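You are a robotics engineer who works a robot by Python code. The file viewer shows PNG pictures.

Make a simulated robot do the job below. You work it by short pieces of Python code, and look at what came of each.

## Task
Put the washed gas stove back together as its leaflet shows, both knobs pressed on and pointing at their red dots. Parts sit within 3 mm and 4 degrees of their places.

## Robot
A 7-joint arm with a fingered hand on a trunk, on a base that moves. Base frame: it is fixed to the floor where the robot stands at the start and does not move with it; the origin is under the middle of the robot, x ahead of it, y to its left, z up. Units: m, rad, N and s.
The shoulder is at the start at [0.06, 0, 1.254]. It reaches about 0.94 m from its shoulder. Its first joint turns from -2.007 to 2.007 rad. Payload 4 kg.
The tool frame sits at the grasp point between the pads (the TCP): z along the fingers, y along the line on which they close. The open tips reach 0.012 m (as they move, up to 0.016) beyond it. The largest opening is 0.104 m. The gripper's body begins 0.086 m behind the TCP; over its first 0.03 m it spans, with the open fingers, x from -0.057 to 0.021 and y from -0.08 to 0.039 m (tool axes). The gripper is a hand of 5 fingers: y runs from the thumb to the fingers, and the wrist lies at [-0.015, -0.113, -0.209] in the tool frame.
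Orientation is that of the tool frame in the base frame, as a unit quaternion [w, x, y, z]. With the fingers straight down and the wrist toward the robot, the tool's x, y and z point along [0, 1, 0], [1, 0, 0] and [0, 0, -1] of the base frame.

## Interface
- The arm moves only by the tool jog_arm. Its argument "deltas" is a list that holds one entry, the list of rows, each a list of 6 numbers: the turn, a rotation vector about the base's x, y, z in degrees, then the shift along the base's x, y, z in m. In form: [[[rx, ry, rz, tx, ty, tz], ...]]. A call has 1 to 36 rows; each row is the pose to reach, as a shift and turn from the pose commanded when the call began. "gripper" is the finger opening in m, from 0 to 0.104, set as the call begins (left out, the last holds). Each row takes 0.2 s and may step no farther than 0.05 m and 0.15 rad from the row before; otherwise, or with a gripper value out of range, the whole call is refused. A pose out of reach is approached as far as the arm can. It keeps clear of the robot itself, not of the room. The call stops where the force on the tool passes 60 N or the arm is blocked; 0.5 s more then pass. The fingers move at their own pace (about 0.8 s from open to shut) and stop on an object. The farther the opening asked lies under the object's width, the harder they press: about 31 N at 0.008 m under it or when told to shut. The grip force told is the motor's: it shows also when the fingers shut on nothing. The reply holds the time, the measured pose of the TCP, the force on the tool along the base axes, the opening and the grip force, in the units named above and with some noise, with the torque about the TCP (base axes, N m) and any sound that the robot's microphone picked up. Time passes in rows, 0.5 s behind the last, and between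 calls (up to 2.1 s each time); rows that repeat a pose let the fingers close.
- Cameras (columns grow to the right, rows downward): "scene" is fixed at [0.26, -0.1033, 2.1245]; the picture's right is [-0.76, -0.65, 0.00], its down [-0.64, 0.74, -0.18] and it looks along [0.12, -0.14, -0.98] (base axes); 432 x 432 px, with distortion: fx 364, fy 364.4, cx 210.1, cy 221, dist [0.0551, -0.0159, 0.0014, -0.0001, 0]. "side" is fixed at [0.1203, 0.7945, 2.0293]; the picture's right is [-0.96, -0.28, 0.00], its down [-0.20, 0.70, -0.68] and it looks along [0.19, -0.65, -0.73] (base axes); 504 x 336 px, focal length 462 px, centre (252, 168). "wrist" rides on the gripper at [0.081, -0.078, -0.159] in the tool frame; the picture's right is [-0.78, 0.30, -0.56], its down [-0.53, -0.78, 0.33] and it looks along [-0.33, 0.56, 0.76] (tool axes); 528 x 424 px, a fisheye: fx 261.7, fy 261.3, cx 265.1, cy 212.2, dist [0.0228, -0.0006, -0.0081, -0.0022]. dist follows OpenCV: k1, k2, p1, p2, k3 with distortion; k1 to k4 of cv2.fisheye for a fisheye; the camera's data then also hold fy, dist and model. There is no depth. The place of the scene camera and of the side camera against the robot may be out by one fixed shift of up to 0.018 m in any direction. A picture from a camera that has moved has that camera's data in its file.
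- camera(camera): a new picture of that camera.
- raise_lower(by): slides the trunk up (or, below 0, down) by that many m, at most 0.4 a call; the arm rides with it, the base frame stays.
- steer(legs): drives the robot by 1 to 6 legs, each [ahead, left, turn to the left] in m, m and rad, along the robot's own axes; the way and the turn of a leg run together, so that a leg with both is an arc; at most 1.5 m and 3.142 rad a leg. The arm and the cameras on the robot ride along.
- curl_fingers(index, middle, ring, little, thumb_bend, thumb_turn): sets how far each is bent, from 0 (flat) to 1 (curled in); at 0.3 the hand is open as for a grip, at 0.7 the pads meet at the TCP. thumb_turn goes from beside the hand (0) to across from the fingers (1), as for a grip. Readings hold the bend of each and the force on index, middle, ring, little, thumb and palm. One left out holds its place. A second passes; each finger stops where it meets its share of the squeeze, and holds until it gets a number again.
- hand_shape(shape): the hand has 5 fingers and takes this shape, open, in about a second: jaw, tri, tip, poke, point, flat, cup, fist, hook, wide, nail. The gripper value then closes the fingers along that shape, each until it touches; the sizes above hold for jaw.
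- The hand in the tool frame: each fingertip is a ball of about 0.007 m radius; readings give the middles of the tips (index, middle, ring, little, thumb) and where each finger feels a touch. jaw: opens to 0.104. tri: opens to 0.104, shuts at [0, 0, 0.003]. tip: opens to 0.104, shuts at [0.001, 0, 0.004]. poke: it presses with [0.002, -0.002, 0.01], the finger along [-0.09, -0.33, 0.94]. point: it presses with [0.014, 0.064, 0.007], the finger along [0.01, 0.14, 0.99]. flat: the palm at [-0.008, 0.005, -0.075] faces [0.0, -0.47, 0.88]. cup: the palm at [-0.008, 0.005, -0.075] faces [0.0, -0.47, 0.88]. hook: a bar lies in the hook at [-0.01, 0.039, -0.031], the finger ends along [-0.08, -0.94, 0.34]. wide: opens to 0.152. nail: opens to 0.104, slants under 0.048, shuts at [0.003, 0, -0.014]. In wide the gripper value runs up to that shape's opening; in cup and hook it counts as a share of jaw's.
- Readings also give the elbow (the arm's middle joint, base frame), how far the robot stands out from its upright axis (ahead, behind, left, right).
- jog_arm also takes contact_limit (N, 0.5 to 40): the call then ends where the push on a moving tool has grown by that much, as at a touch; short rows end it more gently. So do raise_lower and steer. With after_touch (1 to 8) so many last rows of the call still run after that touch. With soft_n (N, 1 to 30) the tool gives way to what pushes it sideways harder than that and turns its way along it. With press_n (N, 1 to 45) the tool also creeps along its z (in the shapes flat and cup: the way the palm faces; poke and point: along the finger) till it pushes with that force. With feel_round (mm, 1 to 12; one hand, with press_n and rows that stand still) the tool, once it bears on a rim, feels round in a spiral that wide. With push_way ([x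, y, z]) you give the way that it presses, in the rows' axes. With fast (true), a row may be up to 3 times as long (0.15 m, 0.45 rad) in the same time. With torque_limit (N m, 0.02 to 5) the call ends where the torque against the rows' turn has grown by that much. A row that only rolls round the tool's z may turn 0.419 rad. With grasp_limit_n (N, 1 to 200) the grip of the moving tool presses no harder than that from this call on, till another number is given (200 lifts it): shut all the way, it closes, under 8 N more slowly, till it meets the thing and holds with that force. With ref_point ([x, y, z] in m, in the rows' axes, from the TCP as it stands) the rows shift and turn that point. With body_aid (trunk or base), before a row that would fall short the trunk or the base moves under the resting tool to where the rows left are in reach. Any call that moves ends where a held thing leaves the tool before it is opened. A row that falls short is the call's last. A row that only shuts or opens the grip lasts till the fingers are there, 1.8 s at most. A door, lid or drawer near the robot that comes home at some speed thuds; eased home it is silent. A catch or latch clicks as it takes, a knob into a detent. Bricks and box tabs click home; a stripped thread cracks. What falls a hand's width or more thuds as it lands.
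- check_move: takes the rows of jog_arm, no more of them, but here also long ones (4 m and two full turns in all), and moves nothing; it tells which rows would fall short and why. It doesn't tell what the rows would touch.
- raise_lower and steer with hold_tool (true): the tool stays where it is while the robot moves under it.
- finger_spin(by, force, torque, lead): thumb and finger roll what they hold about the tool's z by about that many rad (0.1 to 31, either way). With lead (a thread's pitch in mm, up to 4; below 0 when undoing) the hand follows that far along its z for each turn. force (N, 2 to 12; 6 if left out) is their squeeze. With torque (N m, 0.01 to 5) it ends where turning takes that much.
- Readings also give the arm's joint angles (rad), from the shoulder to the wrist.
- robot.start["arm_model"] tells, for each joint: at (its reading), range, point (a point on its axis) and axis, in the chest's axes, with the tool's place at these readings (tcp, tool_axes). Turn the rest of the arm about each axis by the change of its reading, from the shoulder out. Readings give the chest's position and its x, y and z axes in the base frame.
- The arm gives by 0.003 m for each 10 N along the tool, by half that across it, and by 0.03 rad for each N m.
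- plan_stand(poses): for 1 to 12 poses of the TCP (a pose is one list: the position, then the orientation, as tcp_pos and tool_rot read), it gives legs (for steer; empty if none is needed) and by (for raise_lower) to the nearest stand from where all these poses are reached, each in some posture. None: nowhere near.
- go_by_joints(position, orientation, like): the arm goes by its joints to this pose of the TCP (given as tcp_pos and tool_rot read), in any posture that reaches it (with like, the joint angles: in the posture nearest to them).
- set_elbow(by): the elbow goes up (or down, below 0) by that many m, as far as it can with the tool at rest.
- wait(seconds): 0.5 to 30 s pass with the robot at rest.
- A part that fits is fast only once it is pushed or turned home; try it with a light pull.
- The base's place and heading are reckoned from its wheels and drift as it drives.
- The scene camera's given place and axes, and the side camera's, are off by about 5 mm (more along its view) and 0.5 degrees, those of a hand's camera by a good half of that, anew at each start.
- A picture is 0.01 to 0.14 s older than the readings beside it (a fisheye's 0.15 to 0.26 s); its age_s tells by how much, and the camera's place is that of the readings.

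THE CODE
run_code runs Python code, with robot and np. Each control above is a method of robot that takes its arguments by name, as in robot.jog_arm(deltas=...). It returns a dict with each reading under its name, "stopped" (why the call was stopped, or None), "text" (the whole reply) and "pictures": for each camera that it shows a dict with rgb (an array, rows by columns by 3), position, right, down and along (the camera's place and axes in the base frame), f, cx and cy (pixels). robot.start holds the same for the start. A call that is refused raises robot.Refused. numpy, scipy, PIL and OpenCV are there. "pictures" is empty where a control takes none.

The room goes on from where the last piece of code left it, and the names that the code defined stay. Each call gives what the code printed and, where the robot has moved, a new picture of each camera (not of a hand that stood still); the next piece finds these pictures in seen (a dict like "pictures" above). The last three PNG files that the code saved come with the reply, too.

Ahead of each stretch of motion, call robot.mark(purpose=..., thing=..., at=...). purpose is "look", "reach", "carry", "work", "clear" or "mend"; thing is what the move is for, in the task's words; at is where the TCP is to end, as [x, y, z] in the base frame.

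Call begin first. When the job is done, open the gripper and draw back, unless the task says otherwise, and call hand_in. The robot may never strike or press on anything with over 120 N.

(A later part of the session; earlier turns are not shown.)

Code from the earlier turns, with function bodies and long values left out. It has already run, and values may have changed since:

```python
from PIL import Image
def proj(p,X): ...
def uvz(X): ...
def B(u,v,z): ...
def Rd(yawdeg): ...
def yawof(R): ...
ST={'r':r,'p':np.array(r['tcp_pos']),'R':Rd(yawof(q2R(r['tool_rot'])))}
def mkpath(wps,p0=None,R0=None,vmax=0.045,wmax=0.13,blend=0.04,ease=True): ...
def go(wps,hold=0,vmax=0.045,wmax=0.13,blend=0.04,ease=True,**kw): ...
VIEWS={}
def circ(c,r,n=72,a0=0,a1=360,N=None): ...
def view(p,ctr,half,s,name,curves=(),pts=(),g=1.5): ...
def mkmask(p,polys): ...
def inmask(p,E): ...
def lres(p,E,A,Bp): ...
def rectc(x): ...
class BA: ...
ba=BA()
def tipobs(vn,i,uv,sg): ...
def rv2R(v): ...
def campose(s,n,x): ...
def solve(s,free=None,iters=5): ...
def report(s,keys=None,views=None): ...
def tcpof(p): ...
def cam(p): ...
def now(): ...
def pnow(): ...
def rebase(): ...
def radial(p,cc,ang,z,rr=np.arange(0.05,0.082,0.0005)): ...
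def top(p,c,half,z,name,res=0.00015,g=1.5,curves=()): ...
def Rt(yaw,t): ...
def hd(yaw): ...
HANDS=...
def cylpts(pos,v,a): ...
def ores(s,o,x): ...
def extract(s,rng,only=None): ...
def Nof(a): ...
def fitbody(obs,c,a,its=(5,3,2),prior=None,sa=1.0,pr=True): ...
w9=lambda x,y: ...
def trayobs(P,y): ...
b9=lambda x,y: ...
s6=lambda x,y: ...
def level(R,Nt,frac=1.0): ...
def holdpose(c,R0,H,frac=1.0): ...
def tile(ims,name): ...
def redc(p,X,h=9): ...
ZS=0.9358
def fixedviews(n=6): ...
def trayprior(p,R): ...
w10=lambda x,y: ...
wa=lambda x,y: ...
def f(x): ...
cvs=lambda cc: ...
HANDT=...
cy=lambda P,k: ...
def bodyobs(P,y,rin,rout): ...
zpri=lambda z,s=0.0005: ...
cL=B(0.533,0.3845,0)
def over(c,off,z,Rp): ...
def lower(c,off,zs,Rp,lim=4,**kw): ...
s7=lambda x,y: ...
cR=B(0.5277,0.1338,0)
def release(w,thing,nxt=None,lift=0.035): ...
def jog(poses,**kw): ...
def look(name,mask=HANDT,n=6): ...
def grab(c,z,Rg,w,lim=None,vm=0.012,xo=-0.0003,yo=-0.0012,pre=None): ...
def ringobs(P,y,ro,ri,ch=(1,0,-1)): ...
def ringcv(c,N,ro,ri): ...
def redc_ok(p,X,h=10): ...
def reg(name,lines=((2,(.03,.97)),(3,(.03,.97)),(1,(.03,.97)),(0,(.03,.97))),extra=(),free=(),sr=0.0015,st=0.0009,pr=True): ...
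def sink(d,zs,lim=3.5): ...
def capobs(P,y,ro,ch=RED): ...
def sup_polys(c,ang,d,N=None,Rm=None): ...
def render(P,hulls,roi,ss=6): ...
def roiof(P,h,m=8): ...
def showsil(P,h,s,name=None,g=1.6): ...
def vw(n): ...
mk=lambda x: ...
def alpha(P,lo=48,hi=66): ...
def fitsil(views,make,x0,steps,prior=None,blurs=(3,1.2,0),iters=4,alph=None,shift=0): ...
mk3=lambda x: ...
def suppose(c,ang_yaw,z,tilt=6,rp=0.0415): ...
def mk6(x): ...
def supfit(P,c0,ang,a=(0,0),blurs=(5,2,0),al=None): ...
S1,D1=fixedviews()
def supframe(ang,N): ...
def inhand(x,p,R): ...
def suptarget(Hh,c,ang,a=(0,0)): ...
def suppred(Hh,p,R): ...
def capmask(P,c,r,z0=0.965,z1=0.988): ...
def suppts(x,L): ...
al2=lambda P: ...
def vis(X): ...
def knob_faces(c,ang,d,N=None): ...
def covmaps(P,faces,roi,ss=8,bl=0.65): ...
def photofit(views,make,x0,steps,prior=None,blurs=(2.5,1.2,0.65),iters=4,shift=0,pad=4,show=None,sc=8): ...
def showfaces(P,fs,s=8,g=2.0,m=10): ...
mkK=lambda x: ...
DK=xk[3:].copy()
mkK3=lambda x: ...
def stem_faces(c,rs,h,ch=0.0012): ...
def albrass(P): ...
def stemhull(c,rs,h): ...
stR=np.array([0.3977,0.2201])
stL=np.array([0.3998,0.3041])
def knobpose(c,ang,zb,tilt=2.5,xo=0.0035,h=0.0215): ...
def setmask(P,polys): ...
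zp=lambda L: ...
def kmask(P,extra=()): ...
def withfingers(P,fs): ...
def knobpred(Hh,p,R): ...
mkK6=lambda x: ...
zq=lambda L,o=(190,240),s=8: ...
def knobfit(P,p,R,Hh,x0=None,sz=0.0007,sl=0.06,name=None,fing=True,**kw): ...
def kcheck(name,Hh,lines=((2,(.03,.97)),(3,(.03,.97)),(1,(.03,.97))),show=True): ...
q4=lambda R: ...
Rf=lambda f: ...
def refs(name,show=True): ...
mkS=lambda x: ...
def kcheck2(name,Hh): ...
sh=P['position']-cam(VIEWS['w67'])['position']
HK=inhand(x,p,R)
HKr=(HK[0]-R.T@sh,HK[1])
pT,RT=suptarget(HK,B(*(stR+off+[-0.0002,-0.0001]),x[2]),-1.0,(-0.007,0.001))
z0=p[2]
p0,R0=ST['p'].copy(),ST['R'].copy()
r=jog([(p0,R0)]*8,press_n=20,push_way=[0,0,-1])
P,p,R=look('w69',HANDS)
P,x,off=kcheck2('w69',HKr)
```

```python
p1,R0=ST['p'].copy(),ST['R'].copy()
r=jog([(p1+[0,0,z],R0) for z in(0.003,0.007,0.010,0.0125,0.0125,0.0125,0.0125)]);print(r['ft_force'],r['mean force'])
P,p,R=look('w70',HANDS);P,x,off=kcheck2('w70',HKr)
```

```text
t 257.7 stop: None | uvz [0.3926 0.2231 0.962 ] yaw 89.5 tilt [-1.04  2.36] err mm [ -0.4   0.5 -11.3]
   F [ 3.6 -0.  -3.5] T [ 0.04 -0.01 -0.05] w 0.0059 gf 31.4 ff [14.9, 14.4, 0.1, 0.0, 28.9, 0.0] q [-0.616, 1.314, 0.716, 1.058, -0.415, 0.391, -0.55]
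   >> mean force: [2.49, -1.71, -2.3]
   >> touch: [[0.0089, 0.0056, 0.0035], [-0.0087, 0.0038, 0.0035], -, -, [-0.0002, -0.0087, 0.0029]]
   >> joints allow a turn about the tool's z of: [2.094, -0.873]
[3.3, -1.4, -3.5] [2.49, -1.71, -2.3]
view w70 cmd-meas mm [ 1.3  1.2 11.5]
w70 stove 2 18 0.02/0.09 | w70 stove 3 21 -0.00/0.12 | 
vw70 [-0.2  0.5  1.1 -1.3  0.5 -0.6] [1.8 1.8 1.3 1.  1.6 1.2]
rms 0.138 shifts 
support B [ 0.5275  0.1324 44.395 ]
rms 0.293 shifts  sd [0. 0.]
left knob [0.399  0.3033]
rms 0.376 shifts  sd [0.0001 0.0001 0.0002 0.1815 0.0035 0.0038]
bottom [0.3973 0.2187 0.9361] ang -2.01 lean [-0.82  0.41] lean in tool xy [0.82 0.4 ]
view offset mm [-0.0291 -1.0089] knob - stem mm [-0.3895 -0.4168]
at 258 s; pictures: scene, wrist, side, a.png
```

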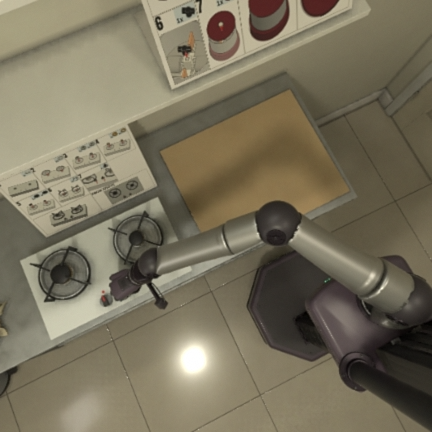

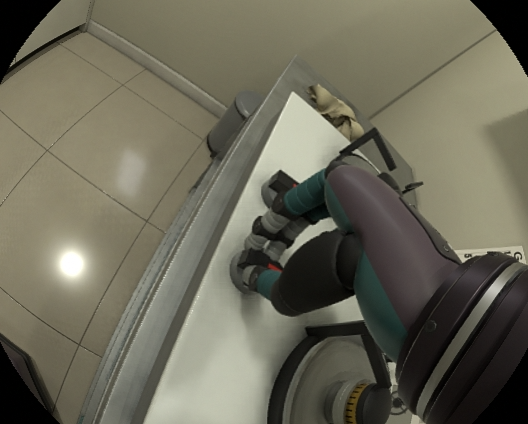

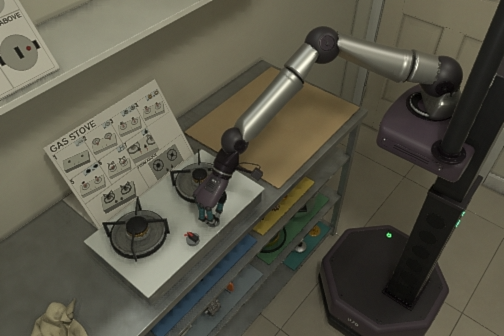

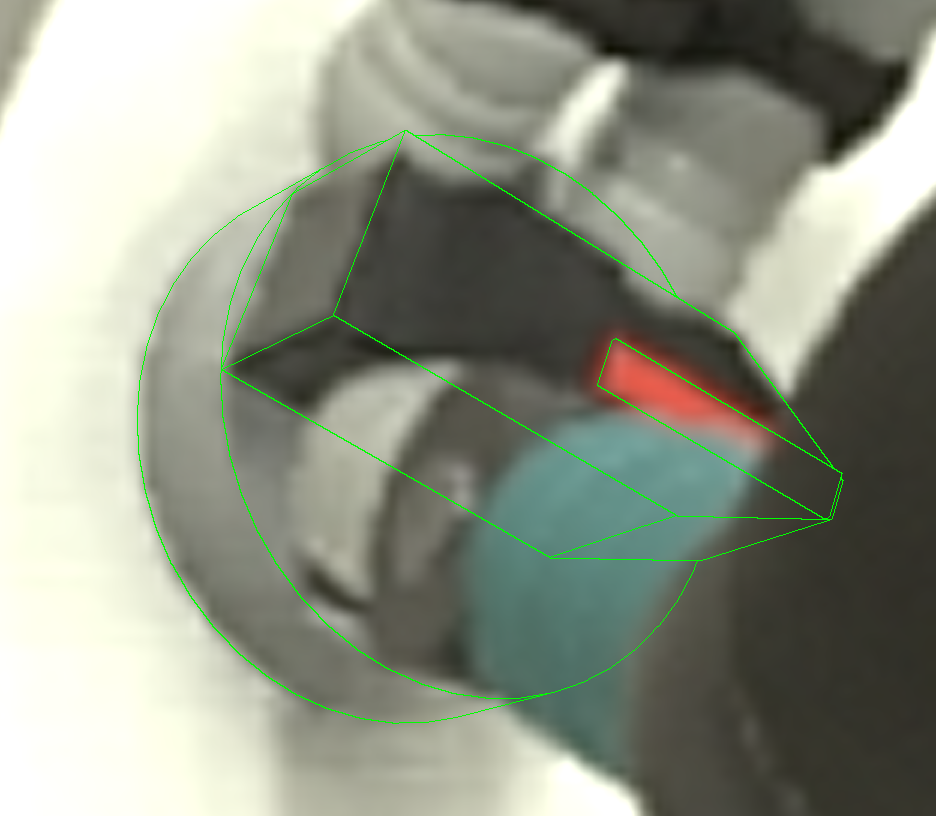

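```python
def camat(pq,Rq):
    Q=dict(cam(VIEWS['w70']));p_,R_=tcpof(VIEWS['w70']);D=Rq@R_.T
    Q['position']=pq+D@(Q['position']-p_)
    for k in('right','down','along'): Q[k]=D@Q[k]
    return Q
mT=VIEWS['w64']['mask']
keys=np.concatenate([circ(B(0.5325,0.385,0.95),0.088)[::6],circ(B(0.527,0.134,0.95),0.088)[::6],circ(B(*stR,0.95),0.035)[::12],circ(B(*stL,0.95),0.035)[::12]])
for u_,v_,z_,yw in[(0.42,0.05,1.10,60),(0.45,0.0,1.10,60),(0.45,0.03,1.12,45),(0.42,0.05,1.12,40),(0.45,-0.03,1.10,70),(0.40,0.08,1.12,30),(0.48,0.0,1.10,50)]:
    Q=camat(B(u_,v_,z_),Rd(yw));uv=proj(Q,keys);ok=[0<=a<528 and 0<=b<424 and mT[int(b),int(a)]>0 for a,b in uv]
    print(u_,v_,z_,yw,np.mean(ok).round(2),np.round(uv.min(0)),np.round(uv.max(0)))
```

```text
0.42 0.05 1.1 60 0.86 [148.  64.] [301. 279.]
0.45 0.0 1.1 60 0.97 [131.  46.] [283. 245.]
0.45 0.03 1.12 45 0.97 [90. 46.] [263. 255.]
0.42 0.05 1.12 40 0.97 [96. 49.] [276. 260.]
0.45 -0.03 1.1 70 0.92 [163.  55.] [294. 234.]
0.4 0.08 1.12 30 0.94 [87. 53.] [281. 264.]
0.48 0.0 1.1 50 1.0 [83. 32.] [255. 239.]
at 258 s; pictures: none, as the robot has not moved
```

```python
p0,R0=ST['p'].copy(),ST['R'].copy()
pF,RF=B(0.42,0.06,1.125),Rd(50)
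robot.mark(purpose='clear',thing='knob',at=pF.tolist())
pre=[(p0,R0),(p0+[0,0,0.001],R0),(p0+[0,0,0.014],R0),(p0+[0,0,0.035],R0)]
ps=pre+mkpath([(p0+[0,0,0.075],None),(pF,RF)],p0=pre[-1][0],R0=R0,vmax=0.04,wmax=0.12,blend=0.03)
r=jog(ps+[ps[-1]]*3,gripper=0.035)
P,p,R=look('w71',HANDT,n=10)
view(P,np.array([190,160]),(130,125),4,'w.png',g=1.2)
S2,D2=fixedviews(8)
tile([view(S2,B(0.5,0.26,0.95),(105,85),4,None,g=1.1),view(D2,B(0.5,0.26,0.95),(105,85),4,None,g=1.3)],'f.png')
```

```text
t 262.2 stop: None | uvz [0.4195 0.062  1.1245] yaw 50.2 tilt [ 0.34 -0.05] err mm [-0.5  2.  -0.5]
   F [-0.2 -0.4 -0.5] T [0.02 0.01 0.05] w 0.0362 gf 0.0 ff [0.0, 0.0, 0.0, 0.0, 0.0, 0.0] q [-0.773, 0.562, 0.136, 1.688, -0.267, 0.251, 0.218]
   >> mean force: [0.13, -0.5, -0.12]
   >> joints allow a turn about the tool's z of: [2.618, -2.443]
view w71 cmd-meas mm [ 1.9 -1.  -0.3]
w.png origin (60, 35) scale 4
at 262 s; pictures: scene, wrist, side, w.png, f.png
```

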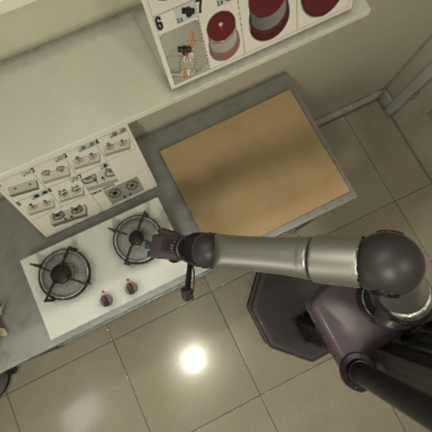

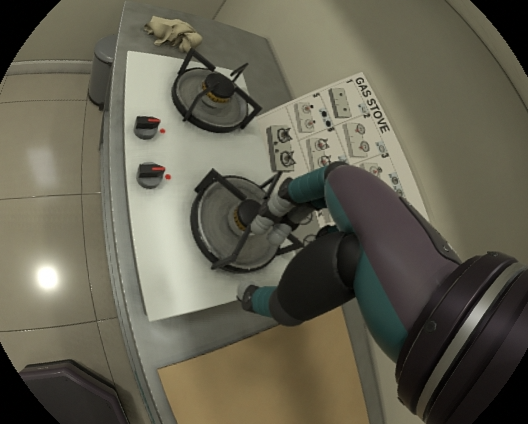

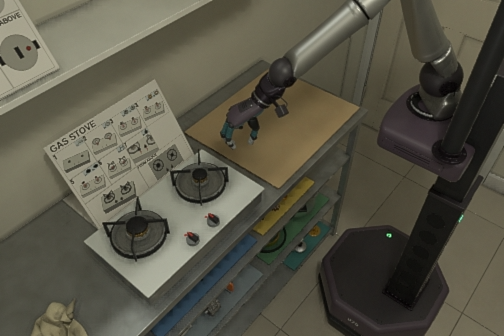

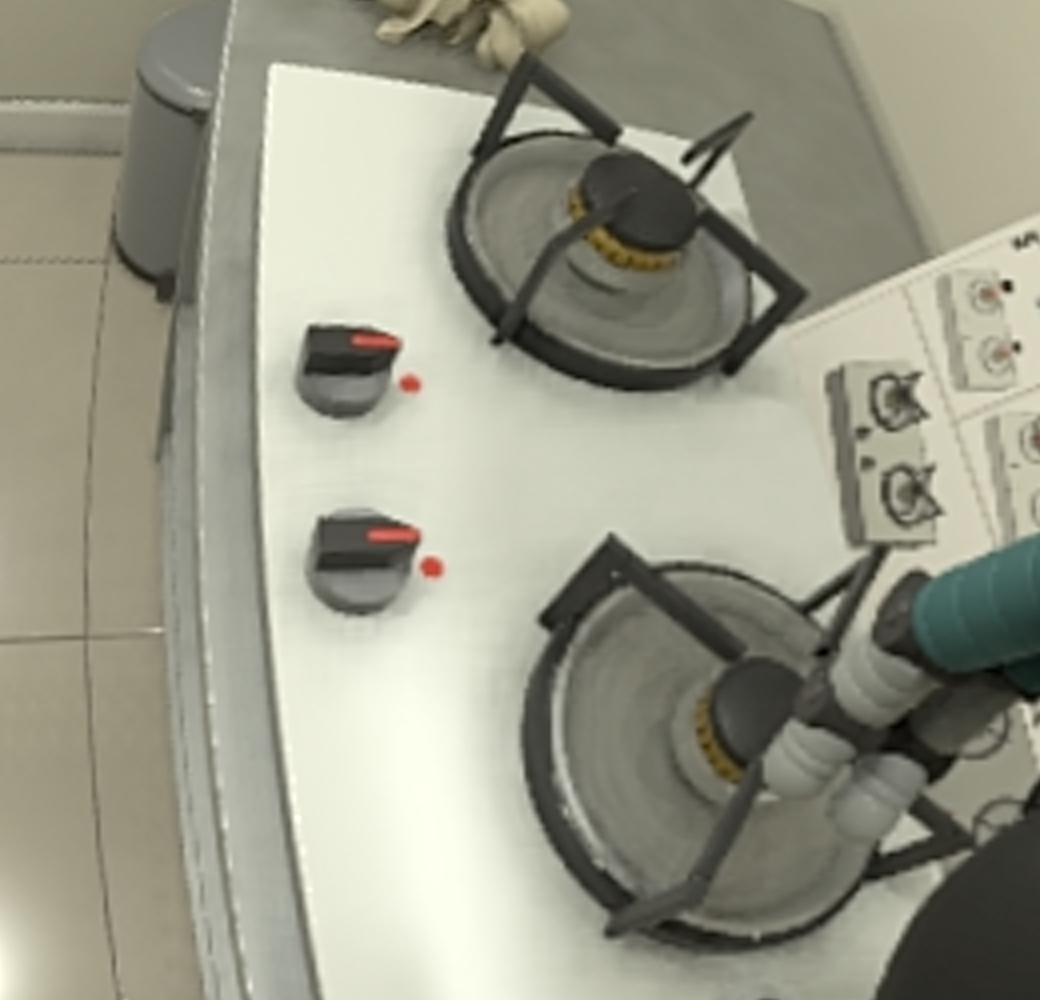

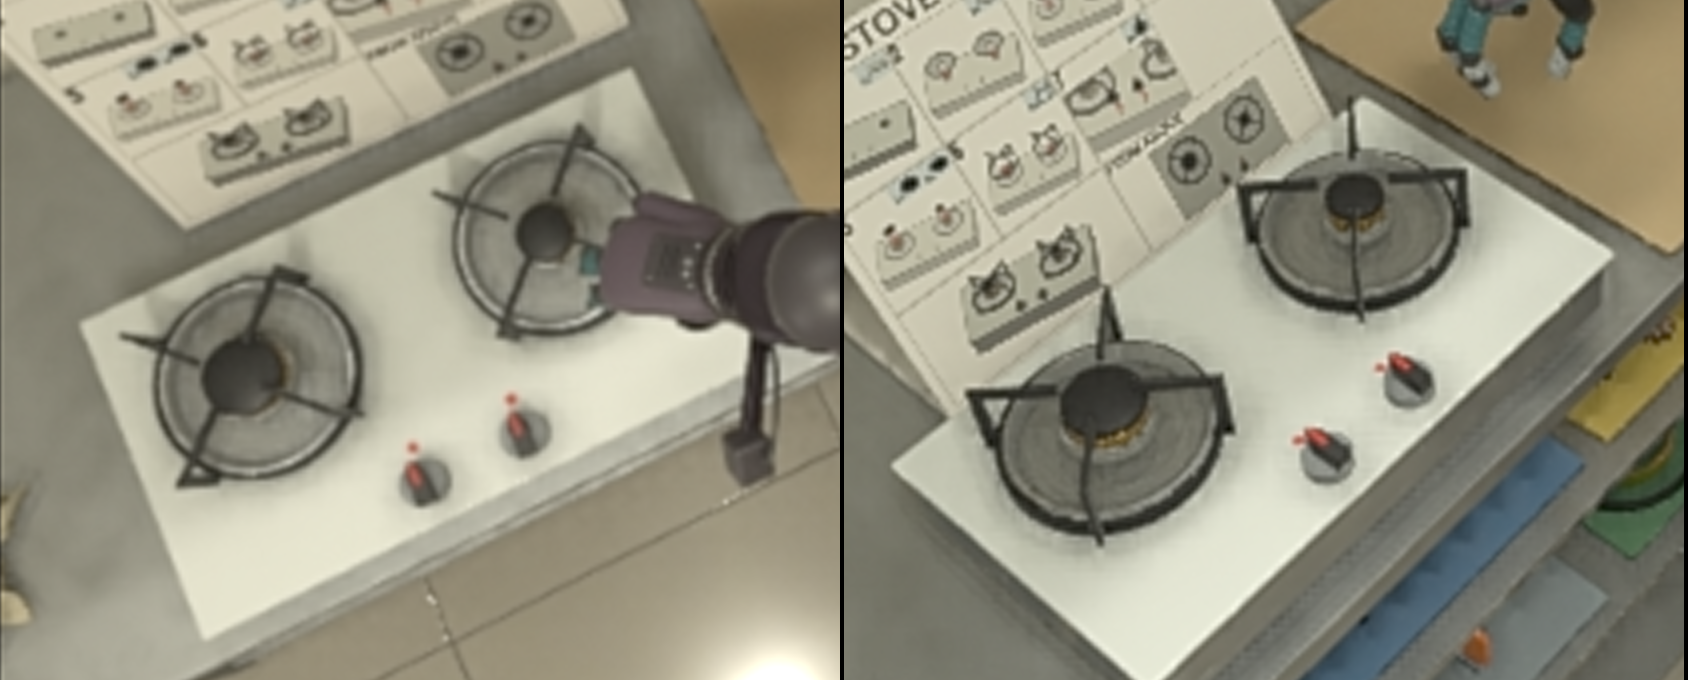

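```python
P=reg('w71',((2,(.03,.97)),(3,(.03,.97)),(0,(.03,.97))),sr=0.002,st=0.002);P['mask']=VIEWS['w71']['mask'].copy()
ims=[]
for nm,st_,a0 in(('L',stL,-0.3),('R',stR,-2)):
    xk_=photofit([P],lambda x:knob_faces(B(x[0],x[1],ZS),x[2],DK),[*st_,a0],[2e-4,2e-4,.5],blurs=(1.2,0.65),iters=4,pad=3)
    d=ba.x['dot'+nm][:2]-st_;print('knob',nm,'off mm',np.round((xk_[:2]-st_)*1e3,1),'angle',round(xk_[2],1),'dot at',round(np.degrees(np.arctan2(d[1],d[0])),1))
    ims.append(showfaces(P,knob_faces(B(*xk_[:2],ZS),xk_[2],DK),10,g=1.3,m=14))
for nm,c_,cc,a0 in(('L',(0.5325,0.385),cL,42.8),('R',(0.5273,0.134),cR,44.3)):
    Q=dict(P);Q['mask']=P['mask'].copy();capmask(Q,cc,0.036 if nm=='L' else 0.028,0.955,0.988)
    xs_=fitsil([Q],mkS,[*c_,a0],[2e-4,2e-4,.15],blurs=(2,1,0),alph=lambda P:alpha(P,42,110));print('support',nm,xs_,'burner',uvz(cc)[0][:2])
    ims.append(showsil(P,mkS(xs_),4,None,g=1.3))
tile(ims,'a.png')
for Fv,nm in((S2,'scene'),(D2,'side')):
    old=S1 if nm=='scene' else D1
    print(nm,[np.round(redc(Fv,B(*ba.x[k]),3)-redc(old,B(*ba.x[k]),3),2) for k in('dotL','dotR')])
W45=cam(VIEWS['w45'])
view(W45,np.array([222,112]),(42,48),10,'b.png',g=1.4);
tile([view(S1,np.array([216,216]),(216,216),1.8,None,g=1.2),view(S2,np.array([216,216]),(216,216),1.8,None,g=1.2)],'c.png')
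```

```text
w71 dotR  3 -0.66/1.77 | w71 dotL  3 -1.50/1.94 | w71 stove 2 18 -0.01/0.11 | w71 stove 3 24 -0.00/0.11 | w71 stove 0 14 0.04/0.17 | 
vw71 [ 0.2 -0.   0.8 -0.1 -0.2  0. ] [1.8 1.8 1.4 0.7 0.8 0.9]
rms 0.476 shifts  sd [0.     0.     0.1956]
knob L off mm [-1.2  0.1] angle 0.3 dot at -1.3
rms 0.500 shifts  sd [0.     0.     0.1732]
knob R off mm [-0.9 -0.2] angle -1.1 dot at -1.4
rms 0.250 shifts 
support L [ 0.5327  0.3859 42.8695] burner [0.533  0.3845]
rms 0.297 shifts 
support R [ 0.5271  0.1338 44.1059] burner [0.5277 0.1338]
scene [array([0.01, 0.08]), array([-0.02,  0.22])]
side [array([ 0.55, -0.37]), array([ 0.81, -0.52])]
b.png origin (180, 64) scale 10
at 262 s; pictures: b.png, c.png
```

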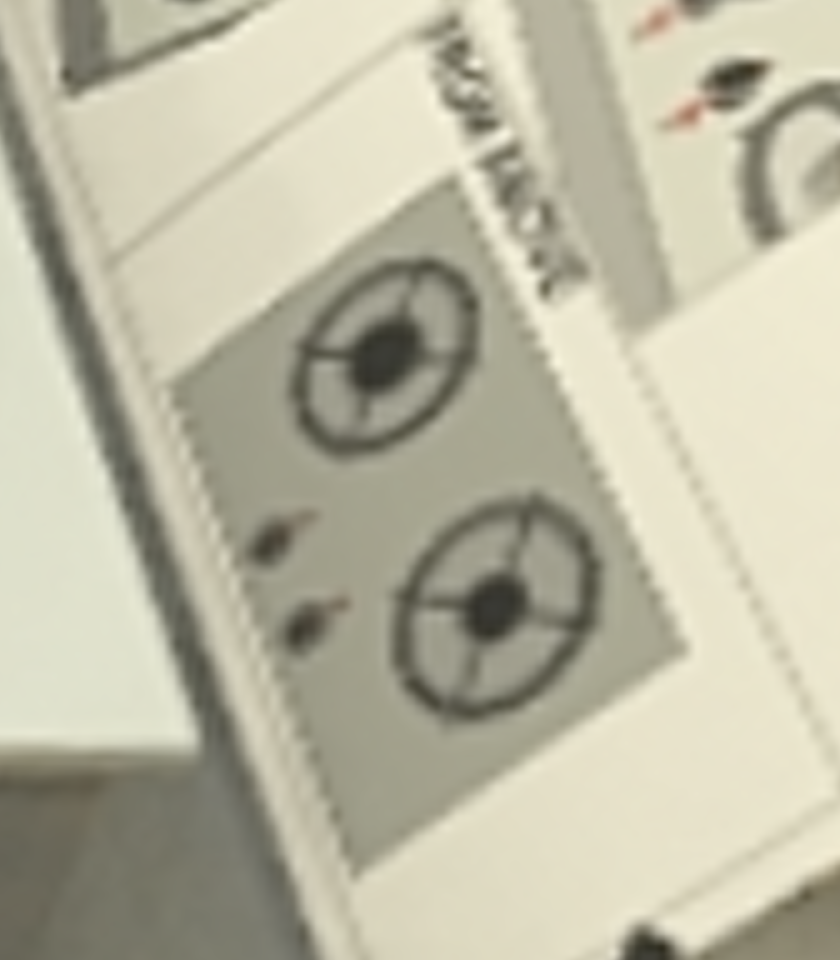

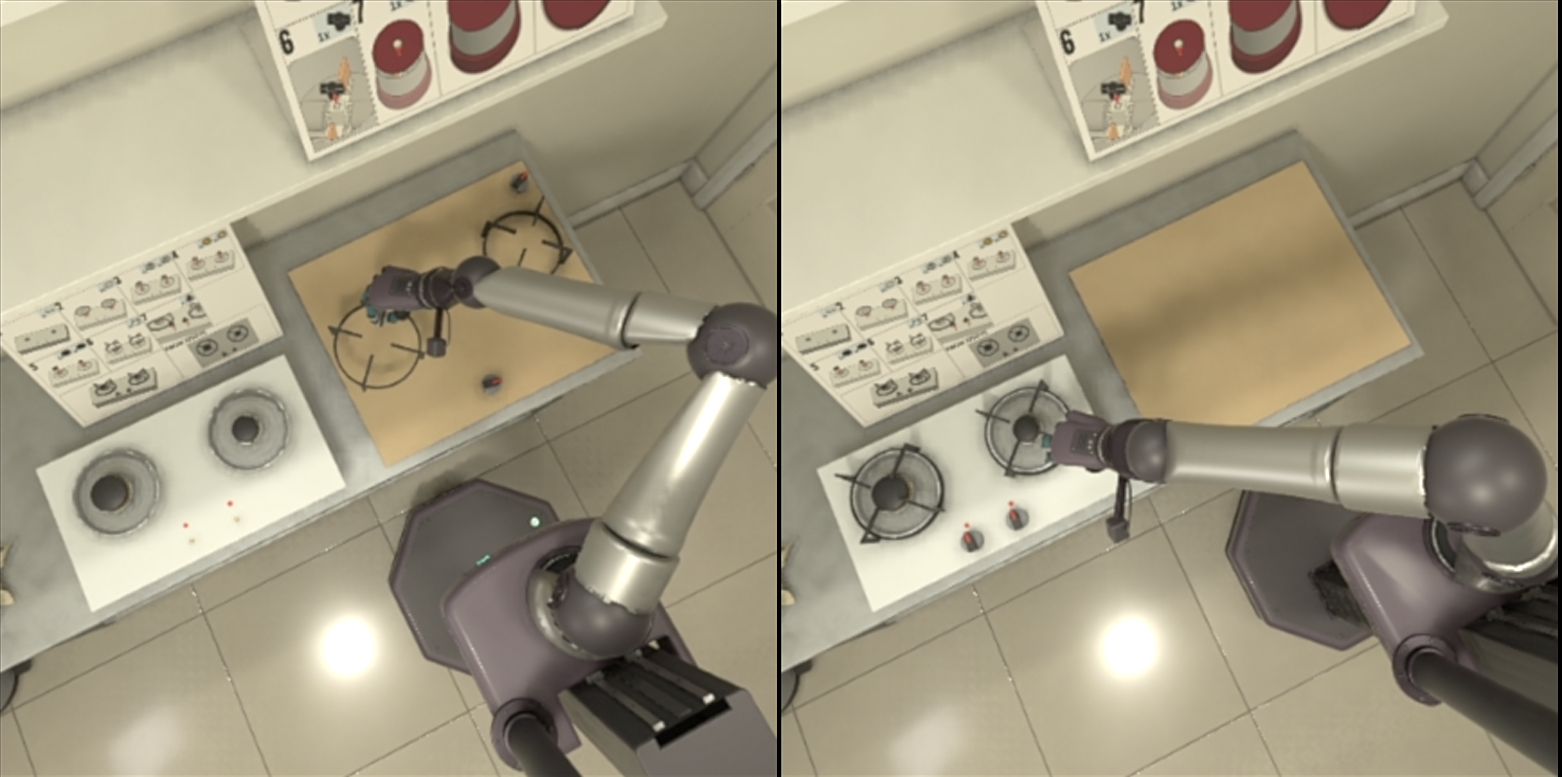

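Request:
hand_in()

```text
Handed in.
```

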